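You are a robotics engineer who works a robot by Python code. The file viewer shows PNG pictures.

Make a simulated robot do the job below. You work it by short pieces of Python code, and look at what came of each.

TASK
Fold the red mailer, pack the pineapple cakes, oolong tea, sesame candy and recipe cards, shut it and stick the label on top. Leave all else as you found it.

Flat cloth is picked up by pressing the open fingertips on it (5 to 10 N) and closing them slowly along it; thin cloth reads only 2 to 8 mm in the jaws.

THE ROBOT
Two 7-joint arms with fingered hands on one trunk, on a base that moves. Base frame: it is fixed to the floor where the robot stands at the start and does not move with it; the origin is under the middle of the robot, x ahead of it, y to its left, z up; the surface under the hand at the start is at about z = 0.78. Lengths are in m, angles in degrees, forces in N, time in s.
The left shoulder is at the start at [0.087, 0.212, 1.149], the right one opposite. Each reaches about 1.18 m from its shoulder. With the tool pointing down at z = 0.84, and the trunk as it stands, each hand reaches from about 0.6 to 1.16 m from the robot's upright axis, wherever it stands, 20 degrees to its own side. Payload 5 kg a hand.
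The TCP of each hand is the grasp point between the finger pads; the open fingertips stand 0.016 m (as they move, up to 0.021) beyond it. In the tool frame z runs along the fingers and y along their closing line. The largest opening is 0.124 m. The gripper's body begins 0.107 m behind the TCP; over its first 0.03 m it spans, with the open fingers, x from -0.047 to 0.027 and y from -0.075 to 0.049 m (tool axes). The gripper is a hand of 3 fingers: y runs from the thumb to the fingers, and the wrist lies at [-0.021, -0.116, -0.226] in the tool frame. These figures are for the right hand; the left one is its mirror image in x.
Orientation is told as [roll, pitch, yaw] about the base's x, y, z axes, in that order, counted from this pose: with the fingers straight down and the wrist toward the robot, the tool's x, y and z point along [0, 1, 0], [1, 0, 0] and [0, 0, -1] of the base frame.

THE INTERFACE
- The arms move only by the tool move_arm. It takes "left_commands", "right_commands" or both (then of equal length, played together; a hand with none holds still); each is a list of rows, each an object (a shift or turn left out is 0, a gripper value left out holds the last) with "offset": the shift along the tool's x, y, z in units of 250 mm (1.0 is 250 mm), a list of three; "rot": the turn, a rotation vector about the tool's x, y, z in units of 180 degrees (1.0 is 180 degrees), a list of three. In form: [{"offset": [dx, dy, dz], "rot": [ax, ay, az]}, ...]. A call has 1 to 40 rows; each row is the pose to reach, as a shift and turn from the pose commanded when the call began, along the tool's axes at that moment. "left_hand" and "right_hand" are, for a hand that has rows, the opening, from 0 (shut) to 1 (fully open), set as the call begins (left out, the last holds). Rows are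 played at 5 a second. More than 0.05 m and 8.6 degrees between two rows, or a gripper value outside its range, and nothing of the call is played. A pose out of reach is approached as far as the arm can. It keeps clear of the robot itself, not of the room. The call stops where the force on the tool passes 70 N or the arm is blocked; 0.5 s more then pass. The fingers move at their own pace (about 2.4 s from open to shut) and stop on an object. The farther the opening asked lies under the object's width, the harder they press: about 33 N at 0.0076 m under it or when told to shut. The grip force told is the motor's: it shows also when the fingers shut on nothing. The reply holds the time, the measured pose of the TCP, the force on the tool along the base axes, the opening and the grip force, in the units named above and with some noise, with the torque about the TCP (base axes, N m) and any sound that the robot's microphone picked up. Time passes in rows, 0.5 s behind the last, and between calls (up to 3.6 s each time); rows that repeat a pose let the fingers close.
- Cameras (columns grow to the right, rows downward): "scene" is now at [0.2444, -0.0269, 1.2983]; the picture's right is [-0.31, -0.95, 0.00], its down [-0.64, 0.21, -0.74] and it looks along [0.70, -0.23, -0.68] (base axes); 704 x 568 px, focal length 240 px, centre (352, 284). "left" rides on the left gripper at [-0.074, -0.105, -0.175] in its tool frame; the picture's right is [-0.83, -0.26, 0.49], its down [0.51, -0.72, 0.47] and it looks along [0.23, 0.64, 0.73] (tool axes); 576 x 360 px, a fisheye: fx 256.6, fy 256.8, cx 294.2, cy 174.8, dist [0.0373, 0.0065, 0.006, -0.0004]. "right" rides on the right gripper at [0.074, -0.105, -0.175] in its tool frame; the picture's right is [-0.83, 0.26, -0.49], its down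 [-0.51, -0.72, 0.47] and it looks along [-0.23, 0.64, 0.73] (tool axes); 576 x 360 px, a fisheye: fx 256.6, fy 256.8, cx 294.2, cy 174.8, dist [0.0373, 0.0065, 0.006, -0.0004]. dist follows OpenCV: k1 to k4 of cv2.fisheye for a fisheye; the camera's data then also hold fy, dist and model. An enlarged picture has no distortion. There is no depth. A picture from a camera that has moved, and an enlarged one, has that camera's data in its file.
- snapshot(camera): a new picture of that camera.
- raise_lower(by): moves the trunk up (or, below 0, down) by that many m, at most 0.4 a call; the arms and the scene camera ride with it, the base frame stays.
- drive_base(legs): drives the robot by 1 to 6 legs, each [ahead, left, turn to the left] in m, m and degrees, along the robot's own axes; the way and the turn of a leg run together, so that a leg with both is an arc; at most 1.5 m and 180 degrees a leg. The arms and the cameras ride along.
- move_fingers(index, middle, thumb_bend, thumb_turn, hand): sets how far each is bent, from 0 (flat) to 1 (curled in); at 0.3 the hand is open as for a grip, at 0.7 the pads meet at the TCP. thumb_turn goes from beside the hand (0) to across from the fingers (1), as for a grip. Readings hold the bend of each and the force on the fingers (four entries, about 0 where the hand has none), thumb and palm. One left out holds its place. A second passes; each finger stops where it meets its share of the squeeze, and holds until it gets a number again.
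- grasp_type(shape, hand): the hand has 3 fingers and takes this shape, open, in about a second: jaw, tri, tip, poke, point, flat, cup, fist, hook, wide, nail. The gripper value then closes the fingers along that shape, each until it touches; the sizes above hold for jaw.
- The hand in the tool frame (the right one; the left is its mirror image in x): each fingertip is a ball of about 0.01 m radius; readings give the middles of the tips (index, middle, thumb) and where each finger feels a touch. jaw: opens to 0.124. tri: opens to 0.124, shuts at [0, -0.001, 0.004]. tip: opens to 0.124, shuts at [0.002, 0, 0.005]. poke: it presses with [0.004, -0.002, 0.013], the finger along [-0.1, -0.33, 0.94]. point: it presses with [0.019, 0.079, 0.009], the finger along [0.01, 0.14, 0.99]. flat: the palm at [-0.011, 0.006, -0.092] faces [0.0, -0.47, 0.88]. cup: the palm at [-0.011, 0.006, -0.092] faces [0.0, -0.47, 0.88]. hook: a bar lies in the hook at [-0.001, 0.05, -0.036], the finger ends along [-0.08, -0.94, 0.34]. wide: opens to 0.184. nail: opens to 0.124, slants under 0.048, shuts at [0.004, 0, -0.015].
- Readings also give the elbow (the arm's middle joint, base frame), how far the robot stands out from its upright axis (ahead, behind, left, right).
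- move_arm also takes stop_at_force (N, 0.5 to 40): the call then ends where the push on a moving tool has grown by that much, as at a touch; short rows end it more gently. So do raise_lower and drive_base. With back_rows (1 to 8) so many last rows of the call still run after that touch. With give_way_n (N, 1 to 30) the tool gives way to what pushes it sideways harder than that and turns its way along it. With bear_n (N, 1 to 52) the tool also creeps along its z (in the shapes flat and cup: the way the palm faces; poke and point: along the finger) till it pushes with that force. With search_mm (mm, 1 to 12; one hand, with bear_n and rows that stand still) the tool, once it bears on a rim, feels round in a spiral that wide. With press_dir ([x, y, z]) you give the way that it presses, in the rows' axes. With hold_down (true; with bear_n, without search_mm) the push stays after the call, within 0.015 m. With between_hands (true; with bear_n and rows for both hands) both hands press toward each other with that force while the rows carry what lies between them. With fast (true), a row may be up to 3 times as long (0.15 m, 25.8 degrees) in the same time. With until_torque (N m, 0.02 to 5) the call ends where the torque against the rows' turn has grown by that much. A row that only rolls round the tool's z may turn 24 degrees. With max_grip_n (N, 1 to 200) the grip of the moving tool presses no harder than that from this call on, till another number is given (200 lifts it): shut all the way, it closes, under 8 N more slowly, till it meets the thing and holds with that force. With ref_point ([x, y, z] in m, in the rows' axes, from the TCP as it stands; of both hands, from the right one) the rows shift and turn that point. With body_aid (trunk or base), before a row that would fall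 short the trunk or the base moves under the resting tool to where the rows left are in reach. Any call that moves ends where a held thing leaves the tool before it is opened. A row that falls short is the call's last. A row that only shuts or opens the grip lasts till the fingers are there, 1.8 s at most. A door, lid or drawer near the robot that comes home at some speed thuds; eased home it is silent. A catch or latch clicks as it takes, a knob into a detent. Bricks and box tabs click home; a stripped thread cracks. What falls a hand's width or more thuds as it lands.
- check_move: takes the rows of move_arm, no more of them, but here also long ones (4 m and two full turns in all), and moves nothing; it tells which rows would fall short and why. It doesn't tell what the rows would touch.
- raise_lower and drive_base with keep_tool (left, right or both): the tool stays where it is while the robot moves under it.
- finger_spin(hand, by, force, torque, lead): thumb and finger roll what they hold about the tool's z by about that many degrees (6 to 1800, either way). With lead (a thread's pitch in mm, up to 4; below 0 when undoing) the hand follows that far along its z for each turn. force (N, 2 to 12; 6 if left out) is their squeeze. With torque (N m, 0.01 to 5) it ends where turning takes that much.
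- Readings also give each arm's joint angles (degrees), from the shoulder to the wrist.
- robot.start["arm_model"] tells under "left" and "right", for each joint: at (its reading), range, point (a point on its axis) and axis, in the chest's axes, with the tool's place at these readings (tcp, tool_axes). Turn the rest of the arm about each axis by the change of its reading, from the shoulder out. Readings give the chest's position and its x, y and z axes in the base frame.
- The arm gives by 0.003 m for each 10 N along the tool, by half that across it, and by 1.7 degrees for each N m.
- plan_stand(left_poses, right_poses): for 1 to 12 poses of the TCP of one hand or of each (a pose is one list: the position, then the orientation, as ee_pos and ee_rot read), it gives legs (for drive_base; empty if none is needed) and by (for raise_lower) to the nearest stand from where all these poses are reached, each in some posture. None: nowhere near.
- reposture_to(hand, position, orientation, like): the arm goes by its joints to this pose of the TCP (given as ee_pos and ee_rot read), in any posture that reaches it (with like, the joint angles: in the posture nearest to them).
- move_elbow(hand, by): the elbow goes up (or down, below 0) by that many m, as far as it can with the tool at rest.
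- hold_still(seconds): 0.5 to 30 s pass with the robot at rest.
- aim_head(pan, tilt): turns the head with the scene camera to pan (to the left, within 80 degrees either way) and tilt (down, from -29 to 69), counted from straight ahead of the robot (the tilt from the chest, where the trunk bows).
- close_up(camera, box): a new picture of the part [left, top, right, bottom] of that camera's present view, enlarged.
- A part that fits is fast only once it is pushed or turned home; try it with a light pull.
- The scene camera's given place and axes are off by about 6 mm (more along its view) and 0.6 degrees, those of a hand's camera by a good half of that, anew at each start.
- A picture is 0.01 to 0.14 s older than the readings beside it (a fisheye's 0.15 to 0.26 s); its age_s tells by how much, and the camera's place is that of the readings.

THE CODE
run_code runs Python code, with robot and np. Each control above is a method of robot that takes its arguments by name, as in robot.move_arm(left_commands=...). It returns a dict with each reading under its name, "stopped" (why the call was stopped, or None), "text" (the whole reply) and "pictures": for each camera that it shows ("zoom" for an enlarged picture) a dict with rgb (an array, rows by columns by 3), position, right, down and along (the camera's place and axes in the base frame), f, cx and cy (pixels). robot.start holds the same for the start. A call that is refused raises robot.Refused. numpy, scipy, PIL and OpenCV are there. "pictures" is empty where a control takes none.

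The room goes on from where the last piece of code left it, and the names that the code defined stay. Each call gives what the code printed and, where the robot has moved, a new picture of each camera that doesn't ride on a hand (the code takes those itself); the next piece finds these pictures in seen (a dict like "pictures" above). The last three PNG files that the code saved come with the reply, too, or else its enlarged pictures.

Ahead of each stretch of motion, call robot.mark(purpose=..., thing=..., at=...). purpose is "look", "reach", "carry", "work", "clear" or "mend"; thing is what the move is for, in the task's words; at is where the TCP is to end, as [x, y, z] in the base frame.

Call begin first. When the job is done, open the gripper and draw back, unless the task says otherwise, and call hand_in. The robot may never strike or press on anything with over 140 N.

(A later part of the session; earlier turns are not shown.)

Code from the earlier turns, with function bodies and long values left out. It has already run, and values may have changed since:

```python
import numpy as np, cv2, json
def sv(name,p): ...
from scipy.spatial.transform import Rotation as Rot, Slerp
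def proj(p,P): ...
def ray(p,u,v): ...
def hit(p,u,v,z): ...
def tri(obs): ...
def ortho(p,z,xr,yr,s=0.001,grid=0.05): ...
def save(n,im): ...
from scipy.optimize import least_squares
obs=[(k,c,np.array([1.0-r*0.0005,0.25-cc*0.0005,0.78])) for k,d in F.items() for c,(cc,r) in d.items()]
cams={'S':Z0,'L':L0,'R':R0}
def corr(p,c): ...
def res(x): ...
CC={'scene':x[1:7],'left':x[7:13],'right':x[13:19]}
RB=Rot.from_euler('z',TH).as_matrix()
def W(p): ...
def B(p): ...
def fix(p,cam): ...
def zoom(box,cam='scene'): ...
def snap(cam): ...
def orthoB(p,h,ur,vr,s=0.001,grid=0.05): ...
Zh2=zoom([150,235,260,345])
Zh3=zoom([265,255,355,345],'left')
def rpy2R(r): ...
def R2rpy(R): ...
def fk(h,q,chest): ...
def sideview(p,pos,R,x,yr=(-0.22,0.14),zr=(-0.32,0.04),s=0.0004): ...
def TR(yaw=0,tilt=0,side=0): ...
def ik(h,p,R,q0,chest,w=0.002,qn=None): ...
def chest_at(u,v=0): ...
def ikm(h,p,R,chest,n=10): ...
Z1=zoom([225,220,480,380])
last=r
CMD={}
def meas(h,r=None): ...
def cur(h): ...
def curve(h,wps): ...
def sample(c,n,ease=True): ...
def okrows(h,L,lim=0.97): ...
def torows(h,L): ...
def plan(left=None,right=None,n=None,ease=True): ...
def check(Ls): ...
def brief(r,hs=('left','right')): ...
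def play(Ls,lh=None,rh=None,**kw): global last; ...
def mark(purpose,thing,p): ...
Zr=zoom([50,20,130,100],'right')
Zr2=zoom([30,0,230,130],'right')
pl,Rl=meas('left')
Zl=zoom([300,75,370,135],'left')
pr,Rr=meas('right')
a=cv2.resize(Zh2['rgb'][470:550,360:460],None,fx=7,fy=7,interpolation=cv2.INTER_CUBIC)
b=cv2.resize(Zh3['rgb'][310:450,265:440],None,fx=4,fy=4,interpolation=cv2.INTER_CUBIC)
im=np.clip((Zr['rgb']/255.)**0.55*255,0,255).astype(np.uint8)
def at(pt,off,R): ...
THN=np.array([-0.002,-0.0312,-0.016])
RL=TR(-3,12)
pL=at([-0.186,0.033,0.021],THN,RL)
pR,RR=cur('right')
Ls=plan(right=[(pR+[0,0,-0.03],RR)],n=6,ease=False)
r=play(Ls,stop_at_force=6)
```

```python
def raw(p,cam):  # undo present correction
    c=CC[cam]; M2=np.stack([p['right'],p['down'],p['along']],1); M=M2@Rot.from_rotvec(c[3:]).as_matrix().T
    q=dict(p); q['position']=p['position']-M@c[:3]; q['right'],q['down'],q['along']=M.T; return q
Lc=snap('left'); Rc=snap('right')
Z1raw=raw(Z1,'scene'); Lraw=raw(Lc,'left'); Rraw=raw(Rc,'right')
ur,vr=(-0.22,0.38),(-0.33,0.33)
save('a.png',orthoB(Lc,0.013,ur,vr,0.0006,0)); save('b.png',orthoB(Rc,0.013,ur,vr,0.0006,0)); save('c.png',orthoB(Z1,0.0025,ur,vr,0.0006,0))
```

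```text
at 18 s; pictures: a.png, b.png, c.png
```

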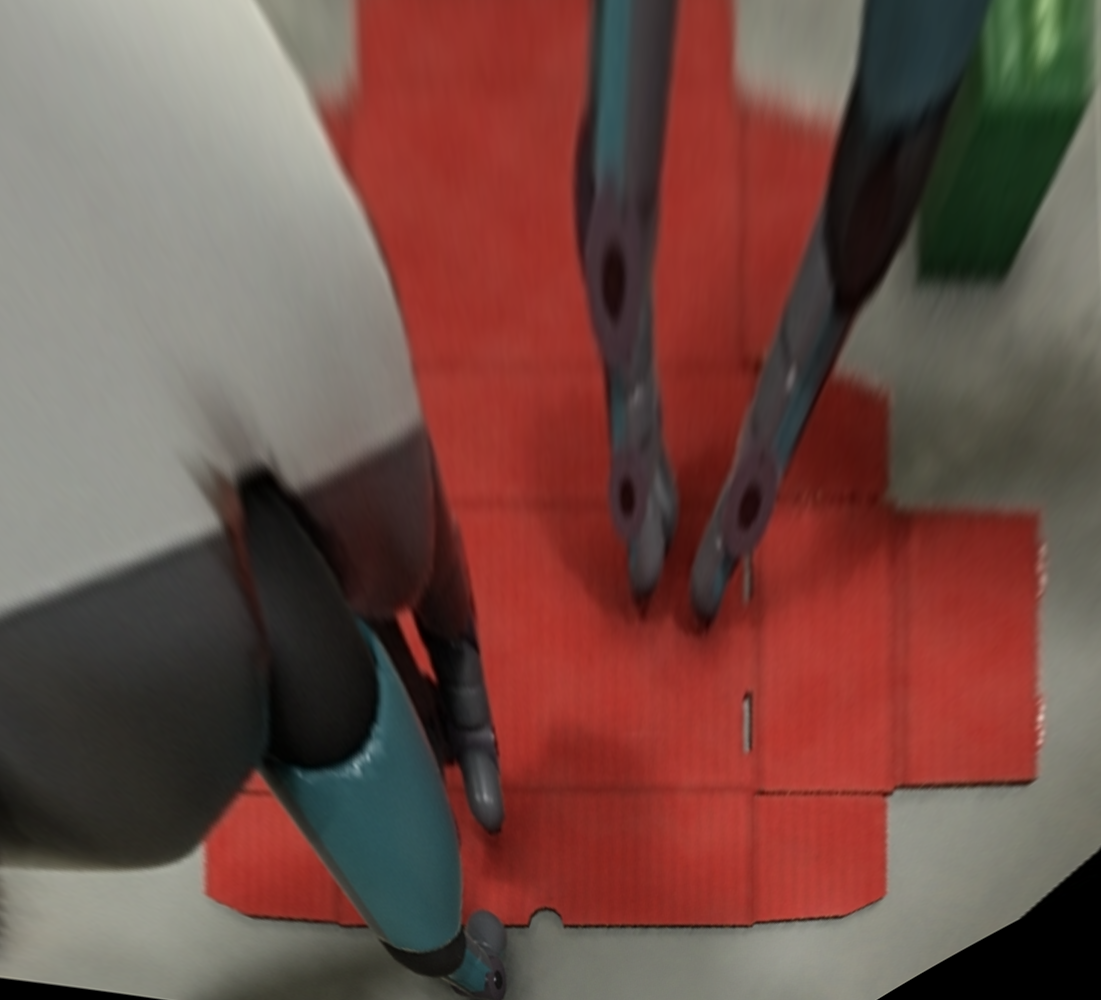

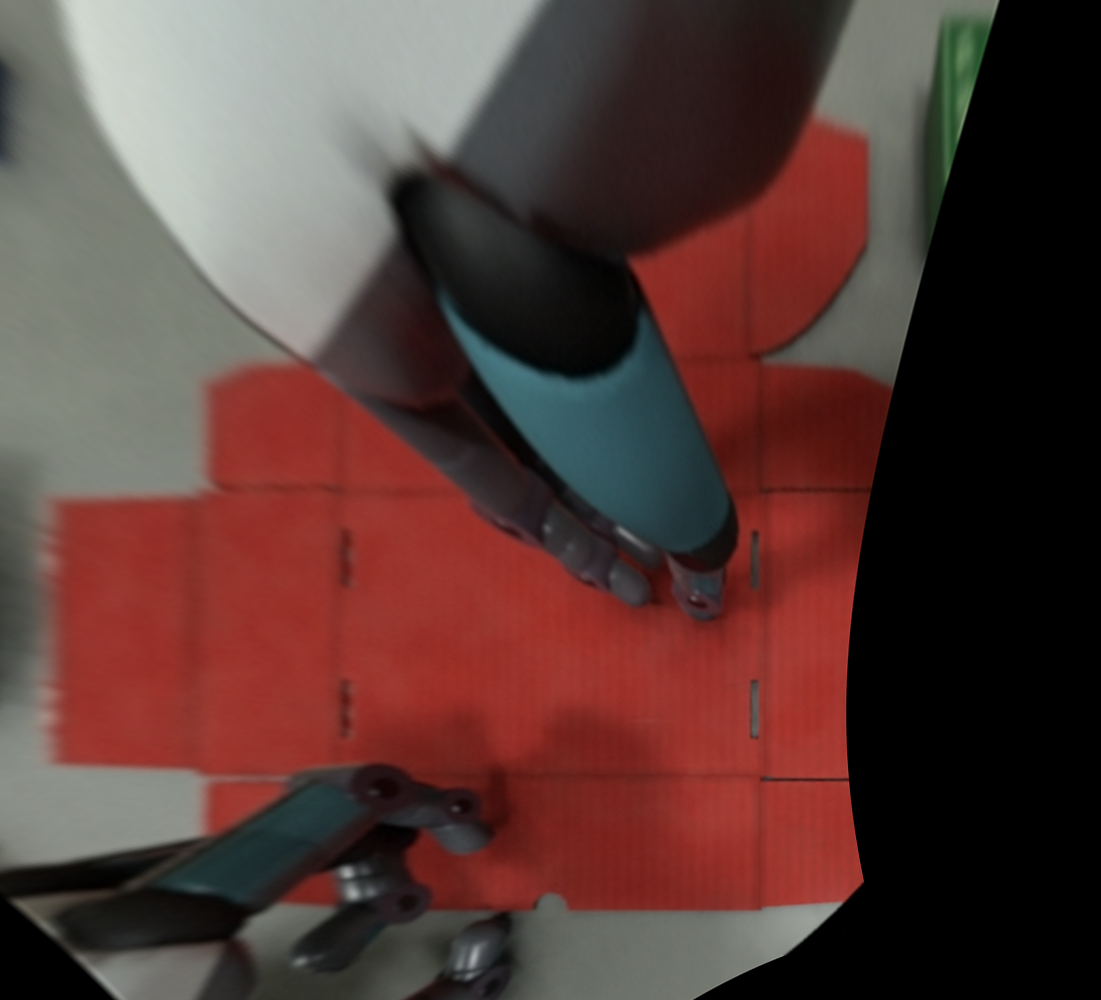

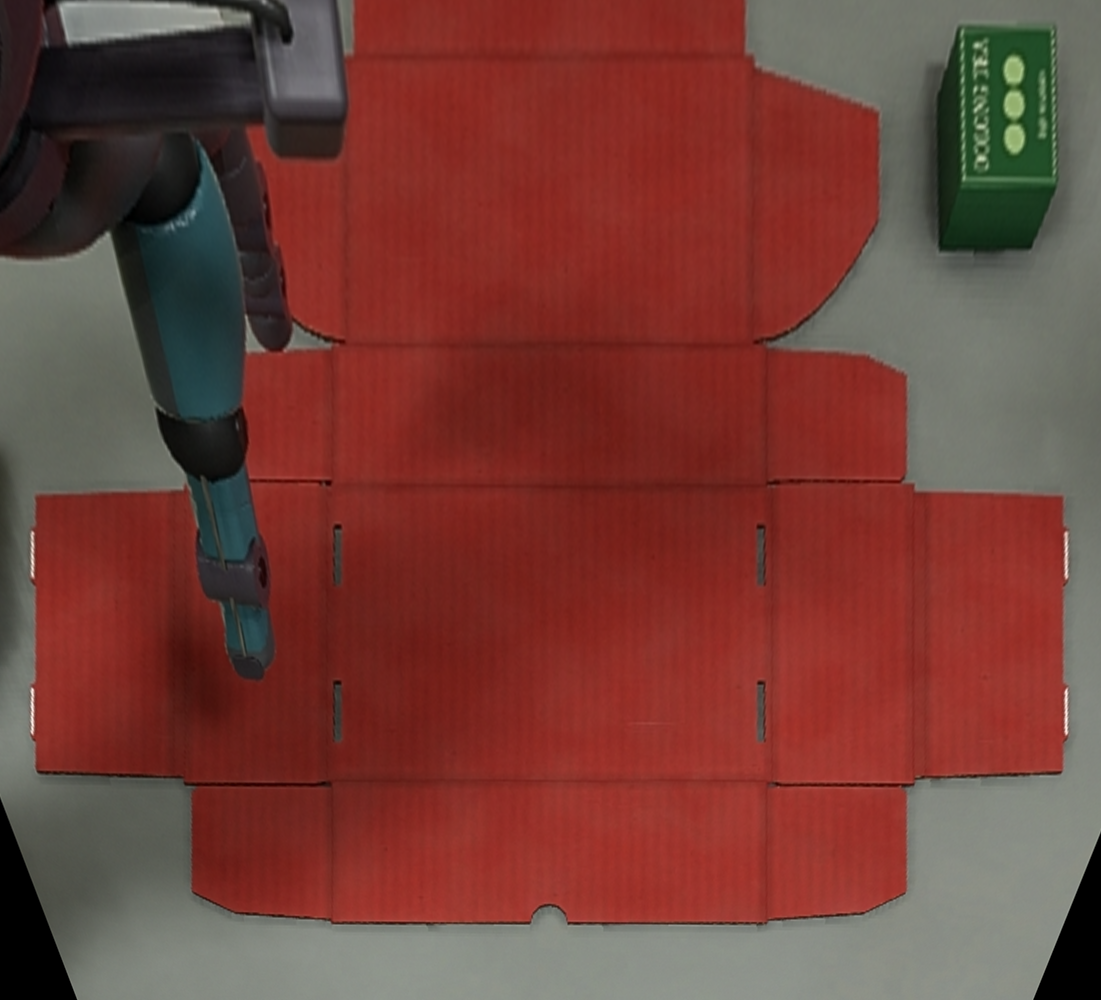

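```python
OB=[]  # (name, cam, rawpic, pixel)
for k,c,X in obs: OB.append((k,{'S':'scene','L':'left','R':'right'}[c],cams[c],proj(cams[c],X),c+'0'))
def addo(pic,rawp,cam,h,d,tag):
    for k,(cc,r) in d.items(): OB.append((k,cam,rawp,proj(pic,W([0.38-r*0.0006,0.33-cc*0.0006,h])),tag))
addo(Z1,Z1raw,'scene',0.0025,dict(sLB=(338,555),sLF=(338,711),sRB=(761,555),sRF=(761,711),notch=(549,905),fR=(767,920),fL=(332,920),eLF=(192,891),eRF=(906,891),iRF=(1062,771),iRB=(1063,496),iLF=(37,770),iLB=(36,495),cRF=(767,784),cRB=(767,482),hR=(753,342),wR=(879,109),scr=(652,723)),'S1')
addo(Lc,Lraw,'left',0.013,dict(sRF=(747,721),notch=(546,908),fR=(753,924),eLF=(207,893),eRF=(886,896),iRF=(1036,780),iRB=(1039,513),cRF=(755,793),fL=(339,922)),'L1')
addo(Rc,Rraw,'right',0.013,dict(sLB=(346,559),sLF=(346,708),sRB=(755,560),sRF=(755,709),notch=(551,894),fR=(761,909),cRF=(762,779),cRB=(763,489),hR=(750,355),wR=(867,139),iLF=(55,762),iLB=(55,499),scr=(650,720)),'R1')
names=sorted({o[0] for o in OB}); CN=['scene','left','right']; tags=sorted({o[4] for o in OB})
def res(x,zfix=None):
    z=x[0]; P=x[19+3*len(tags):].reshape(-1,2); out=[]; cache={}
    for k,c,p,uv,tg in OB:
        i=CN.index(c); j=tags.index(tg)
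        if tg not in cache: q=corr(p,x[1+6*i:7+6*i]); q['position']=q['position']+x[19+3*j:22+3*j]; cache[tg]=q
        out+=list((hit(cache[tg],uv[0],uv[1],z)[:2]-P[names.index(k)])/0.0009)
    out+=list(x[1:4]/[.004,.004,.007])+list(x[4:7]/np.radians(.5))
    for i in (7,13): out+=list(x[i:i+3]/[.003,.003,.004])+list(x[i+3:i+6]/np.radians(.3))
    out+=list(x[19:19+3*len(tags)]/0.0008)
    if zfix: out.append((z-zfix)/0.0003)
    return np.array(out)
P0=np.concatenate([next(hit(o[2],*o[3],0.78)[:2] for o in OB if o[0]==k) for k in names])
sols={}
for zf in (None,0.783):
    s=least_squares(res,np.r_[0.78,np.zeros(18+3*len(tags)),P0],args=(zf,)); x=s.x; cov=np.linalg.inv(s.jac.T@s.jac); sols[zf]=x
    print('z',x[0],np.sqrt(cov[0,0]),'cost',s.cost)
    for i,c in enumerate(CN): print(c,np.round(x[1+6*i:4+6*i],4),np.round(np.degrees(x[4+6*i:7+6*i]),2))
    P=dict(zip(names,x[19+3*len(tags):].reshape(-1,2))); cen=(P['sLB']+P['sLF']+P['sRB']+P['sRF'])/4
    v=(P['sLB']+P['sLF']-P['sRB']-P['sRF']); print('slot half',np.linalg.norm(v)/4); v/=np.linalg.norm(v); u=np.array([v[1],-v[0]]); print(cen,np.degrees(np.arctan2(u[1],u[0])))
```

```text
z 0.7799690961378537 0.0021930872323140276 cost 31.181069426938436
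scene [ 0.     -0.0028  0.0075] [-0.69  0.21  0.36]
left [-0.0008 -0.0014 -0.004 ] [-0.23  0.15 -0.17]
right [-0.0056 -0.0025 -0.0022] [-0.02  0.05 -0.42]
slot half 0.12460121766702252
[ 0.73928334 -0.10173897] 14.098533399728586
z 0.7829443290351501 0.0002972313810238626 cost 32.118431314976526
scene [ 0.0001 -0.0046  0.0065] [-0.67  0.24  0.38]
left [-0.0019 -0.0031 -0.0057] [-0.2   0.17 -0.15]
right [-0.0044 -0.0037 -0.0041] [-0.03  0.08 -0.4 ]
slot half 0.12442468450371225
[ 0.7392049  -0.10218708] 14.060897544148009
at 18 s; pictures: none, as the robot has not moved
```

```python
x=sols[0.783]
for i,c in enumerate(CN): CC[c]=x[1+6*i:7+6*i].copy()
ZT=0.780; TH=np.radians(14.06); ORG=np.array([0.7392,-0.1022,ZT]); RB=Rot.from_euler('z',TH).as_matrix()
for k in names: print(k,np.round(B(np.r_[P[k],ZT])[:2],4).tolist(),end='; ')
print(); brief(last)
Z1=fix(Z1raw,'scene'); save('a.png',orthoB(Z1,0.003,(-0.27,0.47),(-0.35,0.35),0.0007,0.05))
Zr=zoom([60,15,150,105],'right'); im=np.clip((Zr['rgb']/255.)**0.7*255,0,255).astype(np.uint8); save('b.png',cv2.resize(im,None,fx=2,fy=2,interpolation=cv2.INTER_CUBIC))
```

```text
cLB [0.0887, 0.1286]; cLF [-0.0889, 0.1284]; cRB [0.0886, -0.1286]; cRF [-0.0885, -0.1286]; eLB [0.1512, 0.2093]; eLF [-0.151, 0.2093]; eLF2 [-0.1633, 0.1846]; eRB [0.1512, -0.2095]; eRF [-0.1513, -0.2101]; fL [-0.1685, 0.1275]; fR [-0.169, -0.1285]; hL [0.1712, 0.1202]; hR [0.1711, -0.1205]; iLB [0.081, 0.3016]; iLF [-0.08, 0.3009]; iRB [0.0805, -0.3013]; iRF [-0.0809, -0.3014]; notch [-0.1595, -0.0001]; oLB [0.0874, 0.2143]; oLF [-0.0873, 0.2143]; sLB [0.0457, 0.1245]; sLF [-0.0457, 0.1244]; sRB [0.0458, -0.1244]; sRF [-0.0458, -0.1244]; sRFb [-0.0631, -0.1241]; scr [-0.0532, -0.059]; wR [0.3062, -0.1931]; 
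t 18.4 stopped: stopped in row 3 (right hand): the force on the tool changed by as much as was asked; the commanded pose now lies on the row's line, as far along as the tool got
left tcp [-0.1465  0.0337  0.0028] err [0.0007 0.0031 0.001 ] F [ 0.6 -0.4  0. ] gap 0.0409 grip 0.2 ff [0.1, 0.0, 0.1, 0.1, 0.0, 0.0] q [66, 36, -60, 139, 4, -97, 65]
    tips [[-0.1195, 0.0283, 0.0239], [-0.1618, 0.0486, 0.0577], [-0.1804, 0.0336, 0.0119]] elbow [-0.39  0.47  0.04]
right tcp [ 0.0201 -0.078   0.0225] err [0. 0. 0.] F [-0.  -0.8  3. ] gap 0.0132 grip 0.1 ff [0.0, 0.1, 0.1, 0.0, 2.9, 0.1] q [-44, 137, 56, 102, 119, -25, -33]
    tips [[0.0185, -0.0592, 0.0186], [0.0402, -0.067, 0.0198], [0.013, -0.096, 0.0166]] elbow [-0.26 -0.51  0.43]
  > right_touch: [-, -, [0.005, -0.024, 0.0173]]
  > right joints allow a turn about the tool's z of: [10.0, -70.0]
  > stopped in row 3 (right hand): the force on the tool changed by as much as was asked; the commanded pose now lies on the row's line, as far along as the tool got
at 18 s; pictures: a.png, b.png
```

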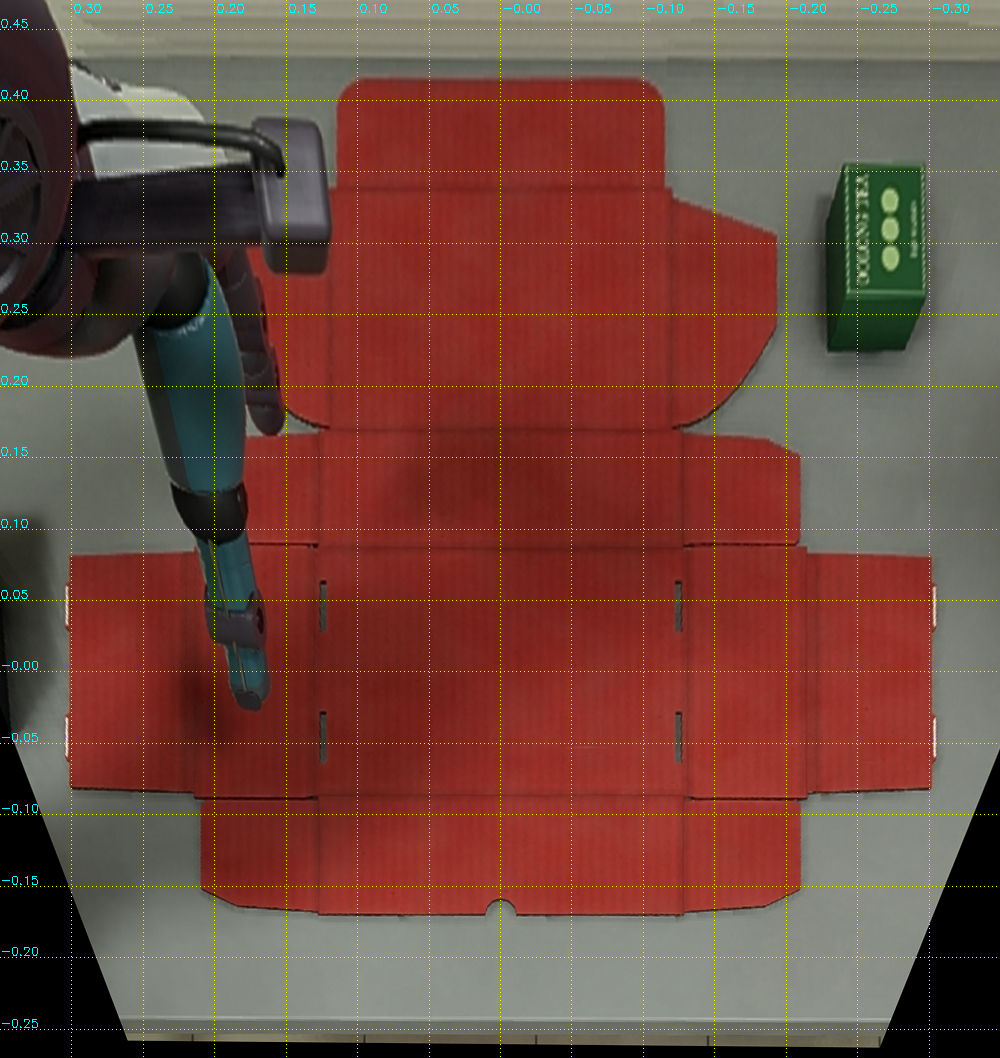

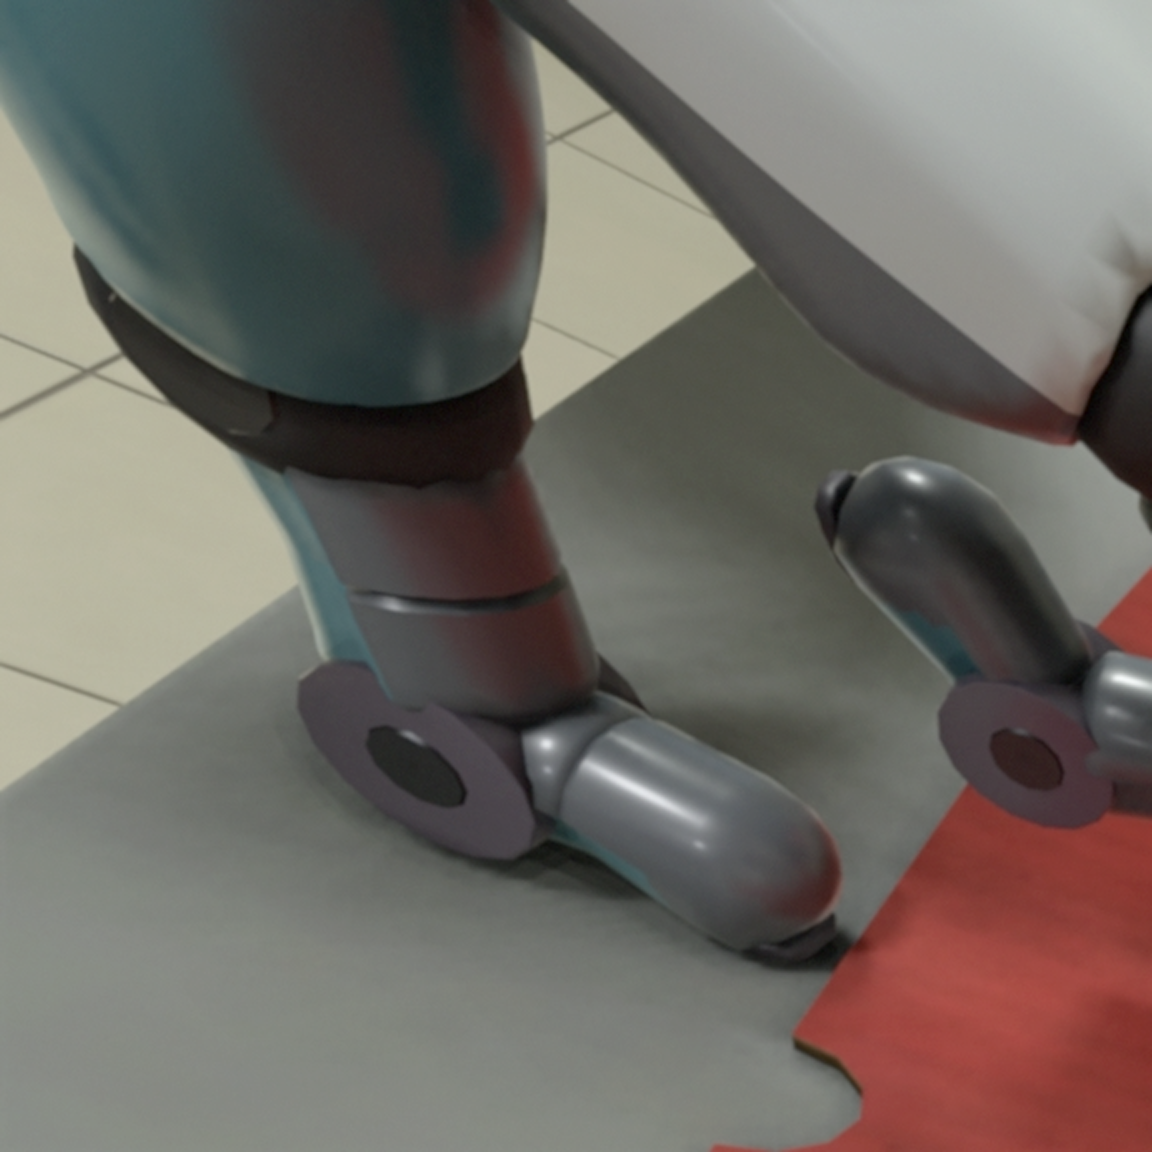

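```python
pR,RR=cur('right'); pL,RL=cur('left')
mark('work','red mailer front wall',pL+[0.01,0,-0.002])
r=play(plan(right=[(pR+[0,0,-0.003],RR)],n=1))
r=play(plan(left=[(pL+[0,0,-0.006],RL)],n=6,ease=False),stop_at_force=2.5)
```

```text
t 19.1 stopped: None
right tcp [ 0.0188 -0.0796  0.0204] err [-0.0013 -0.0015  0.0009] F [ 0.1 -1.6  6.9] gap 0.0165 grip 0.0 ff [0.0, 0.0, 0.0, 0.1, 6.9, 0.0] q [-45, 137, 56, 102, 118, -24, -33]
    tips [[0.0173, -0.0608, 0.0165], [0.0389, -0.0685, 0.0177], [0.0127, -0.0957, 0.0153]] elbow [-0.26 -0.51  0.43]
  > right_touch: [-, -, [0.0039, -0.0213, 0.0162]]
  > right joints allow a turn about the tool's z of: [10.0, -60.0]
t 20.3 stopped: stopped in row 4 (left hand): the force on the tool changed by as much as was asked; the commanded pose now lies on the row's line, as far along as the tool got
left tcp [-0.1465  0.0317  0.0015] err [0. 0. 0.] F [-0.4  0.3  0.4] gap 0.0408 grip 0.1 ff [0.0, 0.0, 0.0, 0.0, 0.3, 0.0] q [66, 36, -60, 139, 3, -97, 65]
    tips [[-0.1195, 0.0263, 0.0226], [-0.1617, 0.0467, 0.0564], [-0.1799, 0.0307, 0.0108]] elbow [-0.39  0.47  0.04]
  > right_touch: [-, -, [0.0054, -0.0236, 0.0164]]
  > left joints allow a turn about the tool's z of: [300.0, -80.0]
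  > stopped in row 4 (left hand): the force on the tool changed by as much as was asked; the commanded pose now lies on the row's line, as far along as the tool got
at 20 s; pictures: scene
```

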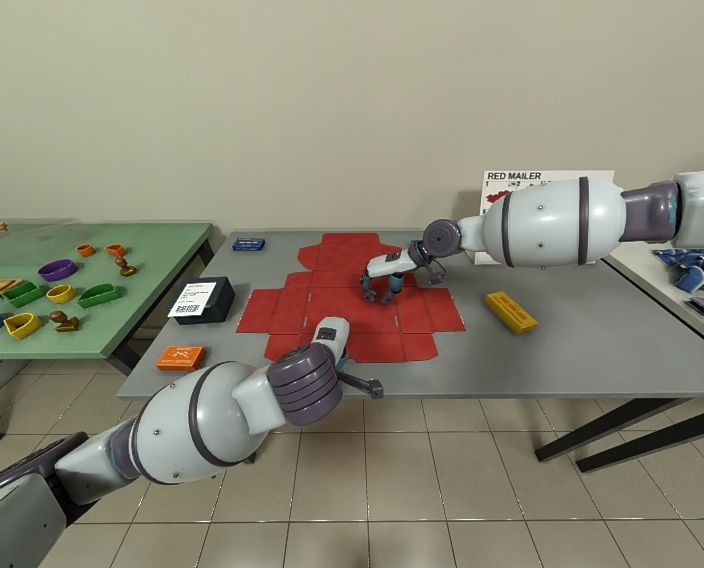

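```python
pL,RL=cur('left')
r=play(plan(left=[(pL+[0.002,0,-0.0008],RL),(pL+[0.014,0,-0.0008],RL)],n=10,ease=False),stop_at_force=5)
brief(r,['right'])
def g(p,n,k=2,gam=0.75): save(n,cv2.resize(np.clip((p['rgb']/255.)**gam*255,0,255).astype(np.uint8),None,fx=k,fy=k,interpolation=cv2.INTER_CUBIC))
g(zoom([60,25,150,115],'right'),'a.png')
```

```text
t 22.8 stopped: None
left tcp [-0.1347  0.0322  0.0012] err [-0.0022  0.0005  0.0005] F [-2.3  0.9  2.4] gap 0.0411 grip 0.1 ff [0.0, 0.1, 0.0, 0.0, 3.6, 0.1] q [66, 36, -59, 137, 4, -96, 64]
    tips [[-0.1076, 0.0267, 0.0221], [-0.1497, 0.047, 0.0562], [-0.1692, 0.0306, 0.0101]] elbow [-0.39  0.47  0.04]
  > left_touch: [-, -, [0.0004, -0.0291, -0.0061]]
  > right_touch: [-, -, [0.0048, -0.0235, 0.016]]
  > left joints allow a turn about the tool's z of: [280.0, -80.0]
t 22.8 stopped: None
right tcp [ 0.0202 -0.0782  0.0203] err [ 0.0001 -0.0001  0.0008] F [-0.1  0.   1.8] gap 0.0154 grip 0.1 ff [0.0, 0.0, 0.0, 0.1, 1.5, 0.0] q [-44, 137, 56, 102, 118, -24, -33]
    tips [[0.0186, -0.0594, 0.0164], [0.0402, -0.0671, 0.0176], [0.014, -0.0955, 0.0159]] elbow [-0.26 -0.52  0.43]
  > left_touch: [-, -, [0.0004, -0.0291, -0.0061]]
  > right_touch: [-, -, [0.0048, -0.0235, 0.016]]
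  > left joints allow a turn about the tool's z of: [280.0, -80.0]
at 23 s; pictures: scene, a.png
```

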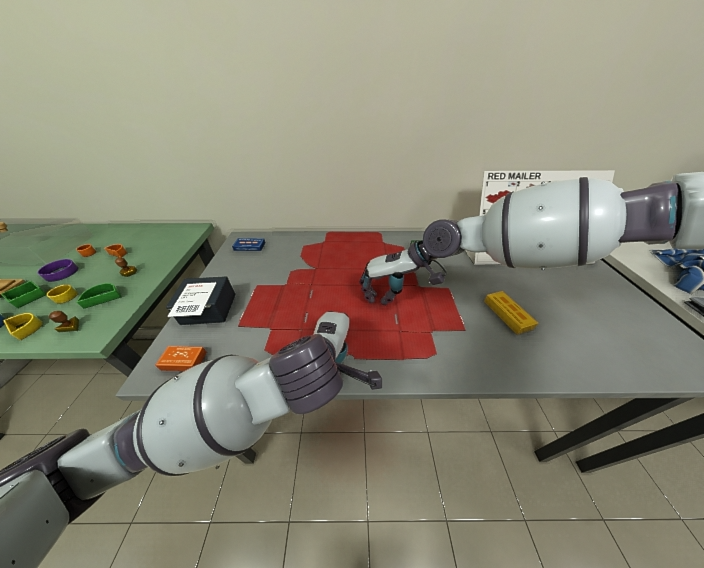

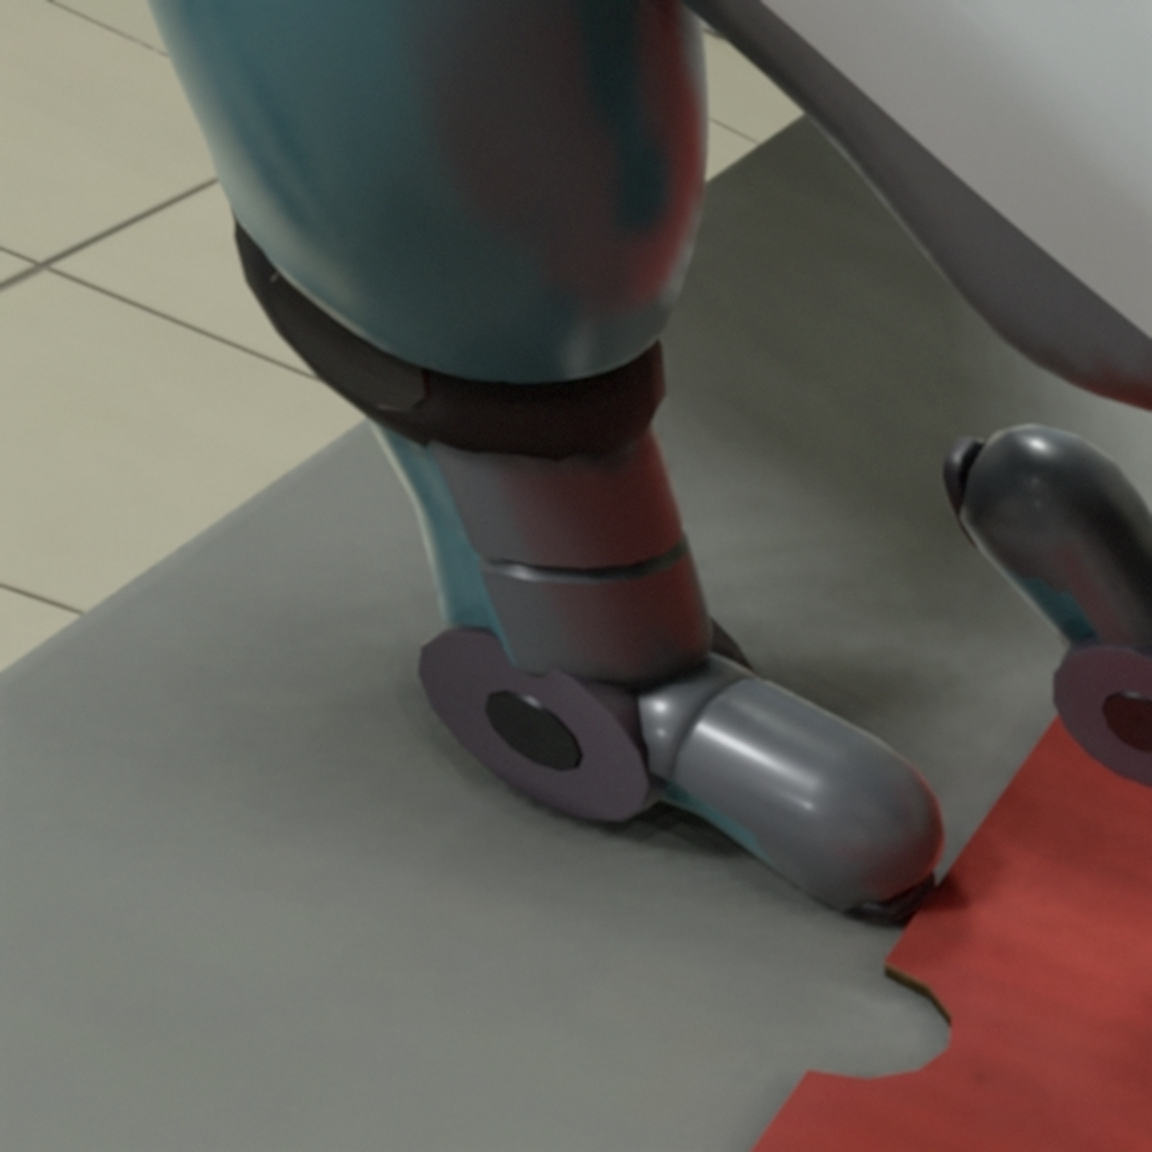

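```python
# blank model: flat coordinates (u,v); hinge = (parent, point, axis) so that positive angle folds upward
def mir(pts,s): return [(a,b*s) for a,b in pts]
PAN={'base':(None,None,None,[(-.0875,-.132),(-.0875,.132),(.0875,.132),(.0875,-.132)]),
 'front':('base',(-.0875,0),(0,1),[(-.0875,-.128),(-.0875,.128),(-.1693,.128),(-.1693,.011),(-.1595,0),(-.1693,-.011),(-.1693,-.128)]),
 'back':('base',(.0875,0),(0,-1),[(.0875,-.128),(.0875,.128),(.170,.128),(.170,-.128)]),
 'lid':('back',(.170,0),(0,-1),[(.170,-.120),(.170,.120),(.338,.120),(.338,-.120)]),
 'tuck':('lid',(.338,0),(0,-1),[(.338,-.115),(.338,.115),(.40,.115),(.411,.110),(.415,.10),(.415,-.10),(.411,-.110),(.40,-.115)])}
for s,n in ((1,'L'),(-1,'R')):
    PAN['ef'+n]=('front',(0,.1275*s),(s,0),mir([(-.090,.1275),(-.090,.207),(-.093,.210),(-.151,.210),(-.1633,.1846),(-.167,.1275)],s))
    PAN['eb'+n]=('back',(0,.1275*s),(s,0),mir([(.090,.1275),(.090,.207),(.093,.210),(.151,.210),(.1633,.1846),(.167,.1275)],s))
    PAN['out'+n]=('base',(0,.132*s),(s,0),mir([(-.0875,.132),(-.0875,.214),(.0875,.214),(.0875,.132)],s))
    PAN['sp'+n]=('out'+n,(0,.214*s),(s,0),mir([(-.084,.214),(-.084,.222),(.084,.222),(.084,.214)],s))
    PAN['in'+n]=('sp'+n,(0,.222*s),(s,0),mir([(-.084,.222),(-.0807,.3013),(-.061,.3013),(-.060,.305),(-.031,.305),(-.030,.3013),(.030,.3013),(.031,.305),(.060,.305),(.061,.3013),(.0807,.3013),(.084,.222)],s))
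    PAN['w'+n]=('lid',(0,.120*s),(s,0),mir([(.171,.120),(.174,.135),(.183,.151),(.20,.167),(.22,.181),(.243,.193),(.306,.193),(.332,.120)],s))
BOX=dict(u=0.,v=0.,yaw=0.,**{k:0. for k in PAN if k!='base'})
HT=0.002
def boxT(b):
    Rb=Rot.from_euler('z',b['yaw'],degrees=True).as_matrix(); T={'base':(Rb,np.array([b['u'],b['v'],HT]))}
    for k,(par,pt,ax,poly) in PAN.items():
        if par is None: continue
        Rp,tp=T[par]; Ri=Rot.from_rotvec(np.r_[ax,0]*np.radians(b[k])).as_matrix(); p=np.r_[pt,0]
        T[k]=(Rp@Ri,Rp@(p-Ri@p)+tp)
    return T
def bp(pan,uv,b=None,n=0.):
    R,t=boxT(b or BOX)[pan]; return R@np.r_[uv,n]+t
def BX(p,b=None):
    b=b or BOX; return Rot.from_euler('z',b['yaw'],degrees=True).as_matrix()@np.asarray(p,float)+[b['u'],b['v'],0]
def iBX(p,b=None):
    b=b or BOX; return (np.asarray(p,float)-[b['u'],b['v'],0])@Rot.from_euler('z',b['yaw'],degrees=True).as_matrix()
SLOTS=[[(a*.0287,s*.122),(a*.0287,s*.127),(a*.0631,s*.127),(a*.0631,s*.122)] for a in (1,-1) for s in (1,-1)]
def overlay(p,b=None,k=2,gam=0.8,pans=None):
    im=cv2.resize(np.clip((p['rgb']/255.)**gam*255,0,255).astype(np.uint8),None,fx=k,fy=k,interpolation=cv2.INTER_CUBIC); T=boxT(b or BOX)
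    for n,poly in [(n,v[3]) for n,v in PAN.items()]+[('base',s) for s in SLOTS]:
        if pans and n not in pans: continue
        R,t=T[n]; Q=np.array([R@np.r_[q,0]+t for q in poly]); Q=np.vstack([Q,Q[:1]])
        D=np.vstack([np.linspace(Q[i],Q[i+1],8) for i in range(len(Q)-1)]); uv=(proj(p,W(D))+0.5)*k-0.5
        cv2.polylines(im,[np.round(np.clip(uv,-5000,5000)).astype(np.int32)],False,(0,255,255),1,cv2.LINE_AA)
    return im
def redness(p):
    a=p['rgb'].astype(np.float32); return cv2.GaussianBlur(np.clip(((a[...,0]-a[...,1])/(a[...,0]+a[...,1]+20)-0.1)/0.3,0,1),(0,0),0.7)
def fitpts(items,free,b=None):
    """items: (pic, panel, flat uv, pixel)"""
    b=dict(b or BOX)
    def f(x):
        c=dict(b,**dict(zip(free,x*sc))); T=boxT(c); out=[]
        for p,pan,uv,px in items:
            X=W(T[pan][0]@np.r_[uv,0]+T[pan][1]); out+=list(np.cross(X-p['position'],ray(p,*px))*1000)
        return np.array(out)
    sc=np.array([0.001 if k in 'uv' else 1 for k in free]); s=least_squares(f,np.array([b[k] for k in free])/sc)
    b.update(zip(free,s.x*sc)); print({k:round(float(b[k]),4) for k in free},'res mm',np.round(np.linalg.norm(s.fun.reshape(-1,3),axis=1),1)); return b
def fitedges(p,edges,free,b=None,rng_=14,it=3):
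    """edges: (panel, a, b) outer edges with non-red beyond them"""
    b=dict(b or BOX); red=redness(p); sc=np.array([0.001 if k in 'uv' else 1 for k in free])
    S=[]
    for pan,a,c in edges:
        a,c=np.array(a),np.array(c); d=(c-a)/np.linalg.norm(c-a); nn=np.array([d[1],-d[0]]); 
        if nn@((a+c)/2-np.mean(PAN[pan][3],0))<0: nn=-nn
        S+=[(pan,a+(c-a)*t,d,nn) for t in np.linspace(.1,.9,9)]
    def px(T,pan,q): return proj(p,W(T[pan][0]@np.r_[q,0]+T[pan][1]))
    for _ in range(it):
        T=boxT(b); M=[]
        for pan,q,d,nn in S:
            c=px(T,pan,q); t=px(T,pan,q+d*.002)-c; t/=np.linalg.norm(t); m=np.array([t[1],-t[0]]); m*=np.sign(m@(px(T,pan,q+nn*.002)-c))
            s=np.arange(-rng_,rng_+.01,.25); U=(c+s[:,None]*m).astype(np.float32); val=cv2.remap(red,U[None,:,0],U[None,:,1],cv2.INTER_LINEAR)[0]
            ii=[i for i in range(8,len(s)-9) if val[i]>=.5>val[i+1] and val[i-8]>.7 and val[i+8]<.3]
            if ii: i=min(ii,key=lambda i:abs(s[i])); M.append((pan,q,U[i],m))
        def f(x):
            T=boxT(dict(b,**dict(zip(free,x*sc)))); return np.array([(px(T,pan,q)-U)@m for pan,q,U,m in M])
        s=least_squares(f,np.array([b[k] for k in free])/sc,loss='cauchy',f_scale=1.5); b.update(zip(free,s.x*sc)); rng_=max(6,rng_*0.6)
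    print({k:round(float(b[k]),4) for k in free},len(M),'of',len(S),'med px',round(float(np.median(np.abs(s.fun))),2)); return b
def sideE(n):
    s=1 if n=='L' else -1
    return [('in'+n,(-.084,.222*s),(-.0807,.3013*s)),('in'+n,(.084,.222*s),(.0807,.3013*s)),('in'+n,(-.028,.3013*s),(.028,.3013*s))]
FE=[('front',(-.1693,.128),(-.1693,.012)),('front',(-.1693,-.128),(-.1693,-.012)),('efL',(-.093,.21),(-.151,.21)),('efR',(-.093,-.21),(-.151,-.21))]
TE=[('tuck',(.338,.115),(.40,.115)),('tuck',(.338,-.115),(.40,-.115)),('wL',(.243,.193),(.306,.193)),('wR',(.243,-.193),(.306,-.193))]
fitedges(Z1,sideE('L')+sideE('R')+FE+TE,['u','v','yaw'])
Z=zoom([225,220,480,380]); BOX=fitedges(Z,sideE('L')+sideE('R')+FE+TE,['u','v','yaw'],dict(BOX,u=.008,yaw=-1.)); save('a.png',overlay(Z))
```

```text
{'u': 0.0002, 'v': -0.0002, 'yaw': -0.0296} 117 of 126 med px 0.25
{'u': 0.0097, 'v': -0.002, 'yaw': -1.8131} 110 of 126 med px 0.24
at 23 s; pictures: a.png
```

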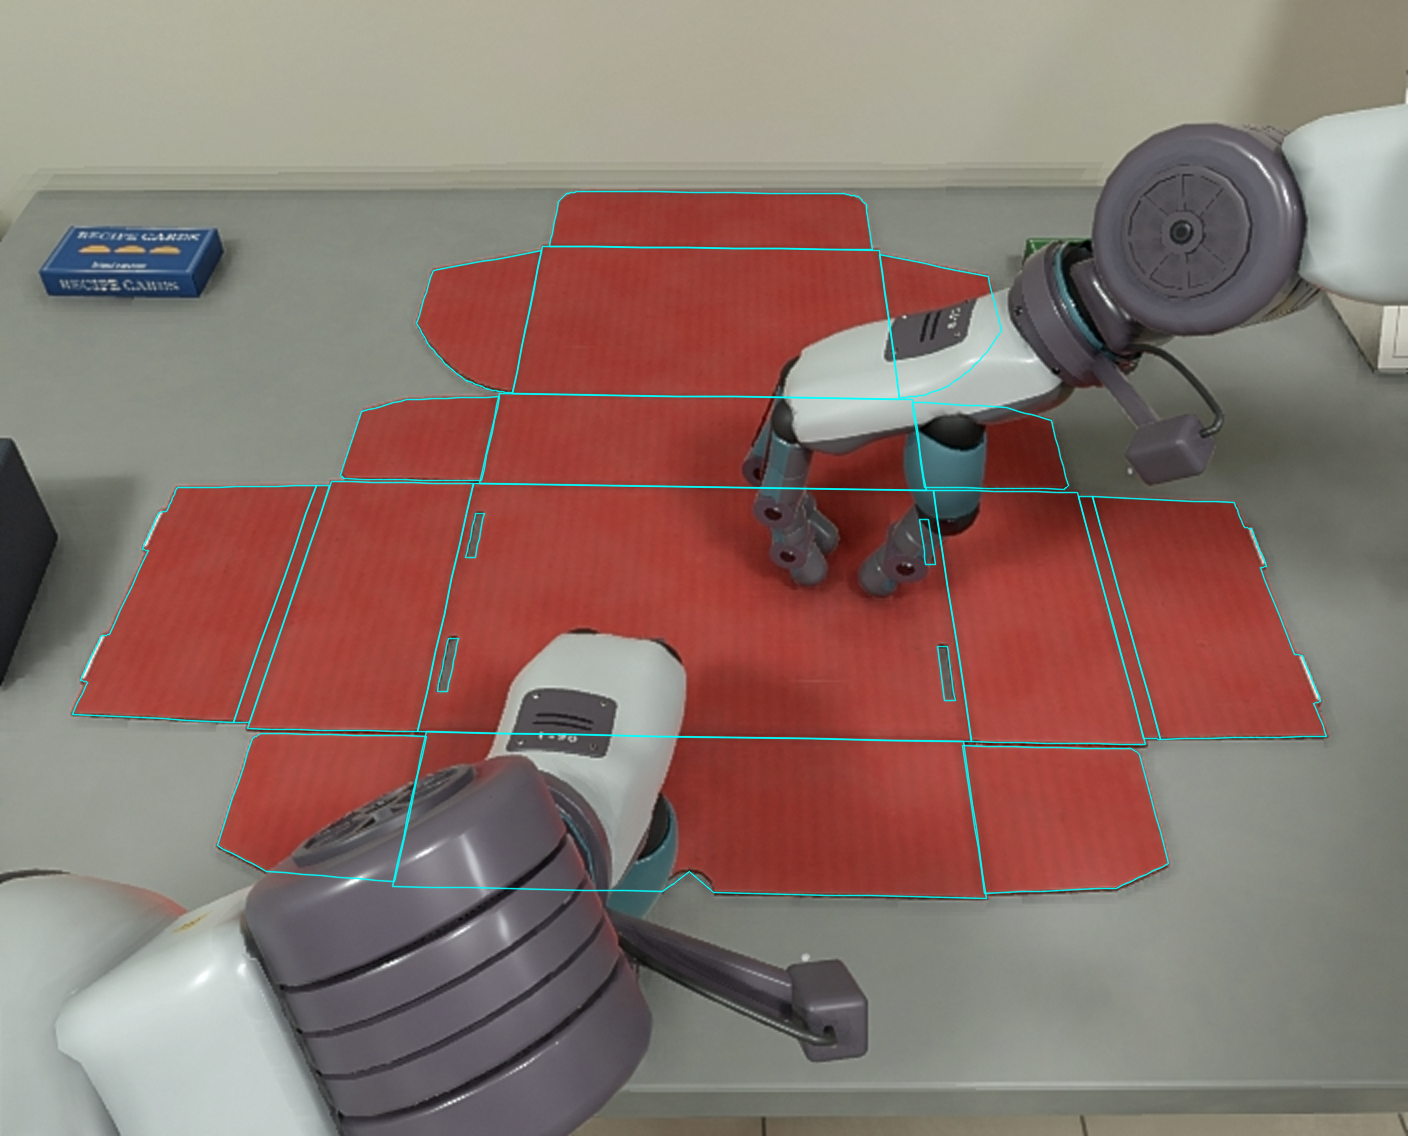

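```python
pR,RR=cur('right')
mark('work','red mailer front wall',cur('left')[0]+[0.005,0,0])
r=play({'right':[CMD['right']]*4},bear_n=20,hold_down=True)
pL,RL=cur('left')
r=play(plan(left=[(pL+[0.005,0,0.0002],RL)],n=5,ease=False),stop_at_force=7); brief(r,['right'])
g(zoom([60,25,150,115],'right'),'a.png')
```

```text
t 23.8 stopped: None
right tcp [ 0.0203 -0.078   0.0203] err [0. 0. 0.] F [-2.2 -3.8 20.3] gap 0.0136 grip 0.0 ff [0.0, 0.0, 0.0, 0.1, 19.7, 0.1] q [-44, 138, 56, 102, 118, -25, -33]
    tips [[0.0187, -0.0592, 0.0163], [0.0403, -0.0669, 0.0175], [0.014, -0.0952, 0.0151]] elbow [-0.26 -0.51  0.43]
  > left_mean force: [-0.6, 0.23, 1.28]
  > left_touch: [-, -, [-0.0004, -0.0591, -0.0105]]
  > right_mean force: [0.21, -2.91, 13.95]
  > right_still pressing with: 20
  > right_touch: [-, -, [0.0044, -0.023, 0.0165]]
  > right joints allow a turn about the tool's z of: [10.0, -60.0]
t 25.3 stopped: None
left tcp [-0.1317  0.0319  0.0028] err [-0.0042  0.0002  0.0019] F [-4.1  0.5  1.1] gap 0.0413 grip 0.0 ff [0.1, 0.0, 0.0, 0.1, 5.0, 0.0] q [66, 36, -59, 137, 5, -96, 64]
    tips [[-0.1046, 0.0265, 0.0238], [-0.1467, 0.0468, 0.0578], [-0.1667, 0.0309, 0.0124]] elbow [-0.39  0.46  0.04]
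  > left_touch: [-, -, [0.002, -0.0259, -0.0053]]
  > right_still pressing with: 20
  > right_touch: [-, -, [0.0035, -0.0225, 0.0161]]
  > left joints allow a turn about the tool's z of: [280.0, -80.0]
t 25.3 stopped: None
right tcp [ 0.0195 -0.0767  0.0204] err [-0.0007  0.0012  0.0001] F [-1.3 -4.2 17.6] gap 0.017 grip 0.0 ff [0.0, 0.0, 0.0, 0.0, 17.3, 0.1] q [-44, 138, 56, 102, 118, -25, -33]
    tips [[0.018, -0.058, 0.0164], [0.0396, -0.0657, 0.0176], [0.0131, -0.0943, 0.0163]] elbow [-0.26 -0.52  0.43]
  > left_touch: [-, -, [0.002, -0.0259, -0.0053]]
  > right_still pressing with: 20
  > right_touch: [-, -, [0.0035, -0.0225, 0.0161]]
  > left joints allow a turn about the tool's z of: [280.0, -80.0]
at 25 s; pictures: scene, a.png
```

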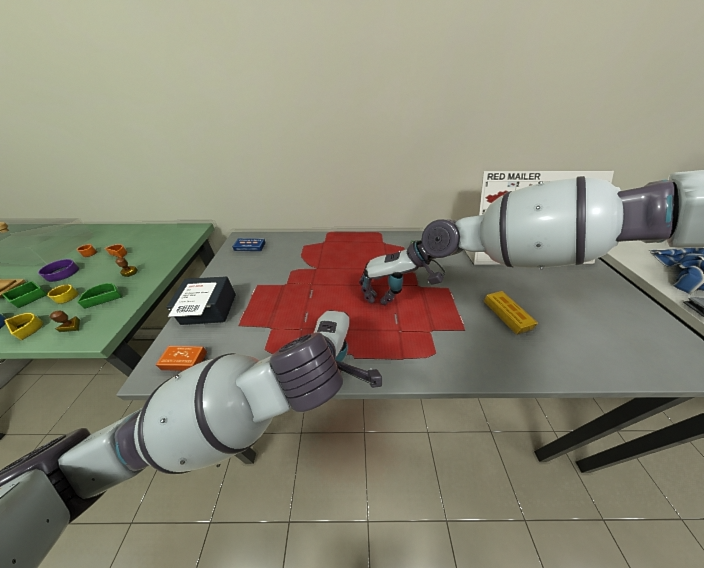

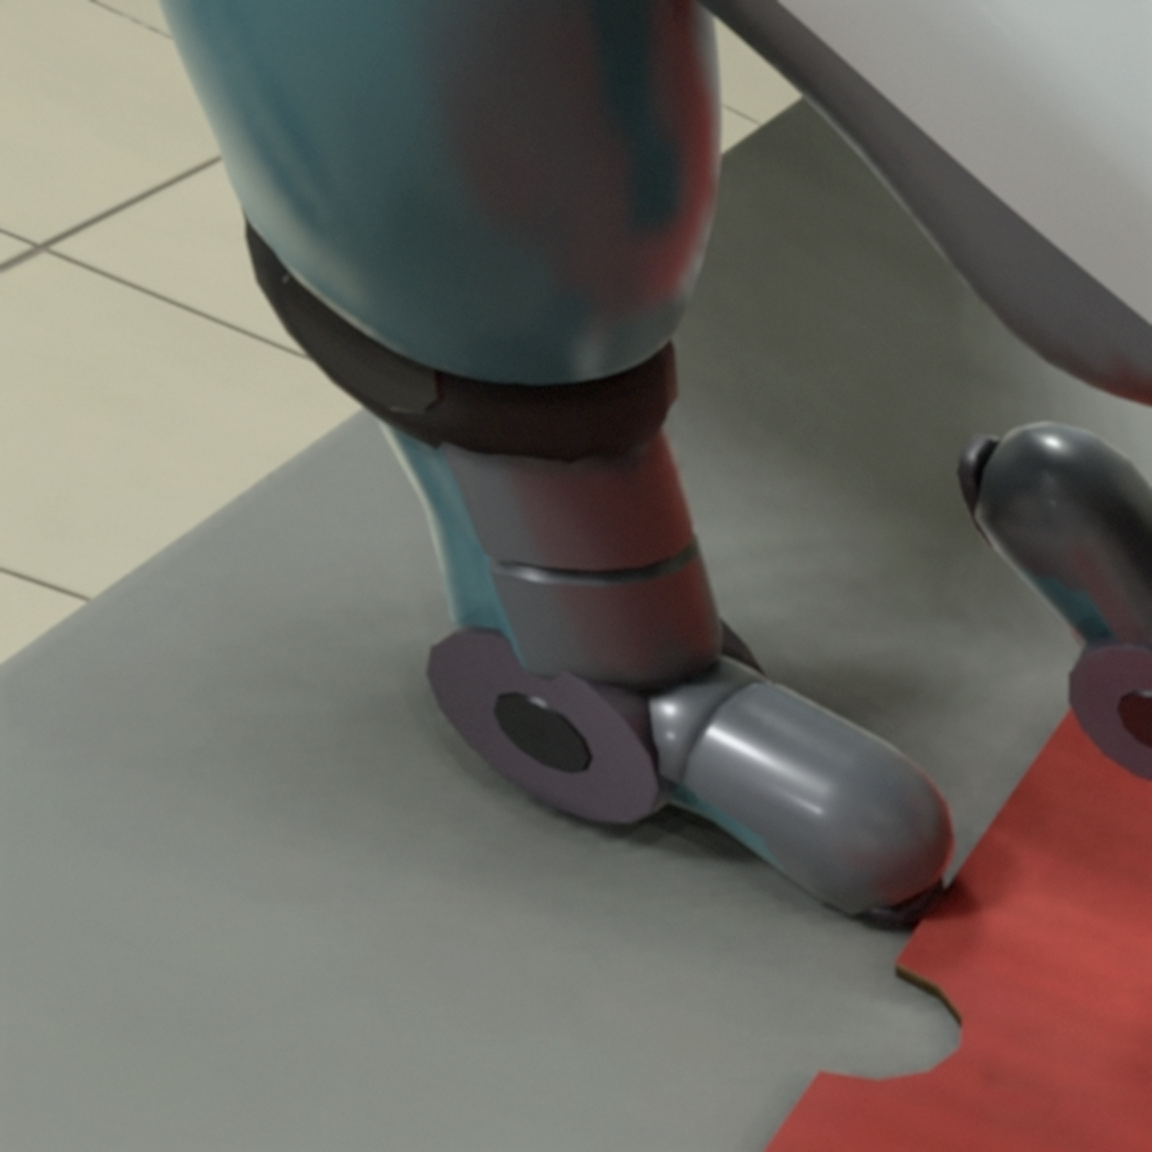

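```python
pL0,RL=cur('left')
def arcF(a,r=0.079): a=np.radians(a); return pL0+BX([0.079-r*np.cos(a),0,r*np.sin(a)],dict(u=0,v=0,yaw=BOX['yaw']))
mark('work','red mailer front wall',arcF(25))
r=play({'left':[(W(arcF(a,0.0785)),RL) for a in (2,5,9,14,19,25)]}); brief(r,['right'])
g(zoom([60,15,170,125],'right'),'a.png')
```

```text
t 27.7 stopped: None
left tcp [-0.1198  0.0331  0.0344] err [-0.0002  0.0016  0.0003] F [-0.4 -0.8  0.2] gap 0.0408 grip 0.0 ff [0.0, 0.0, 0.1, 0.0, 0.1, 0.0] q [69, 35, -57, 137, 8, -99, 63]
    tips [[-0.0928, 0.0277, 0.0554], [-0.135, 0.048, 0.0893], [-0.1541, 0.0321, 0.0446]] elbow [-0.37  0.46  0.05]
  > right_still pressing with: 20
  > right_touch: [-, -, [0.0047, -0.0217, 0.0159]]
  > left joints allow a turn about the tool's z of: [270.0, -80.0]
t 27.7 stopped: None
right tcp [ 0.0208 -0.0776  0.0213] err [0.0005 0.0004 0.001 ] F [ 0.4 -2.4 20.6] gap 0.0148 grip 0.1 ff [0.1, 0.0, 0.0, 0.0, 20.9, 0.0] q [-44, 138, 56, 102, 118, -25, -33]
    tips [[0.0192, -0.0588, 0.0173], [0.0408, -0.0666, 0.0185], [0.0143, -0.0952, 0.0172]] elbow [-0.26 -0.52  0.43]
  > right_still pressing with: 20
  > right_touch: [-, -, [0.0047, -0.0217, 0.0159]]
  > left joints allow a turn about the tool's z of: [270.0, -80.0]
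at 28 s; pictures: scene, a.png
```

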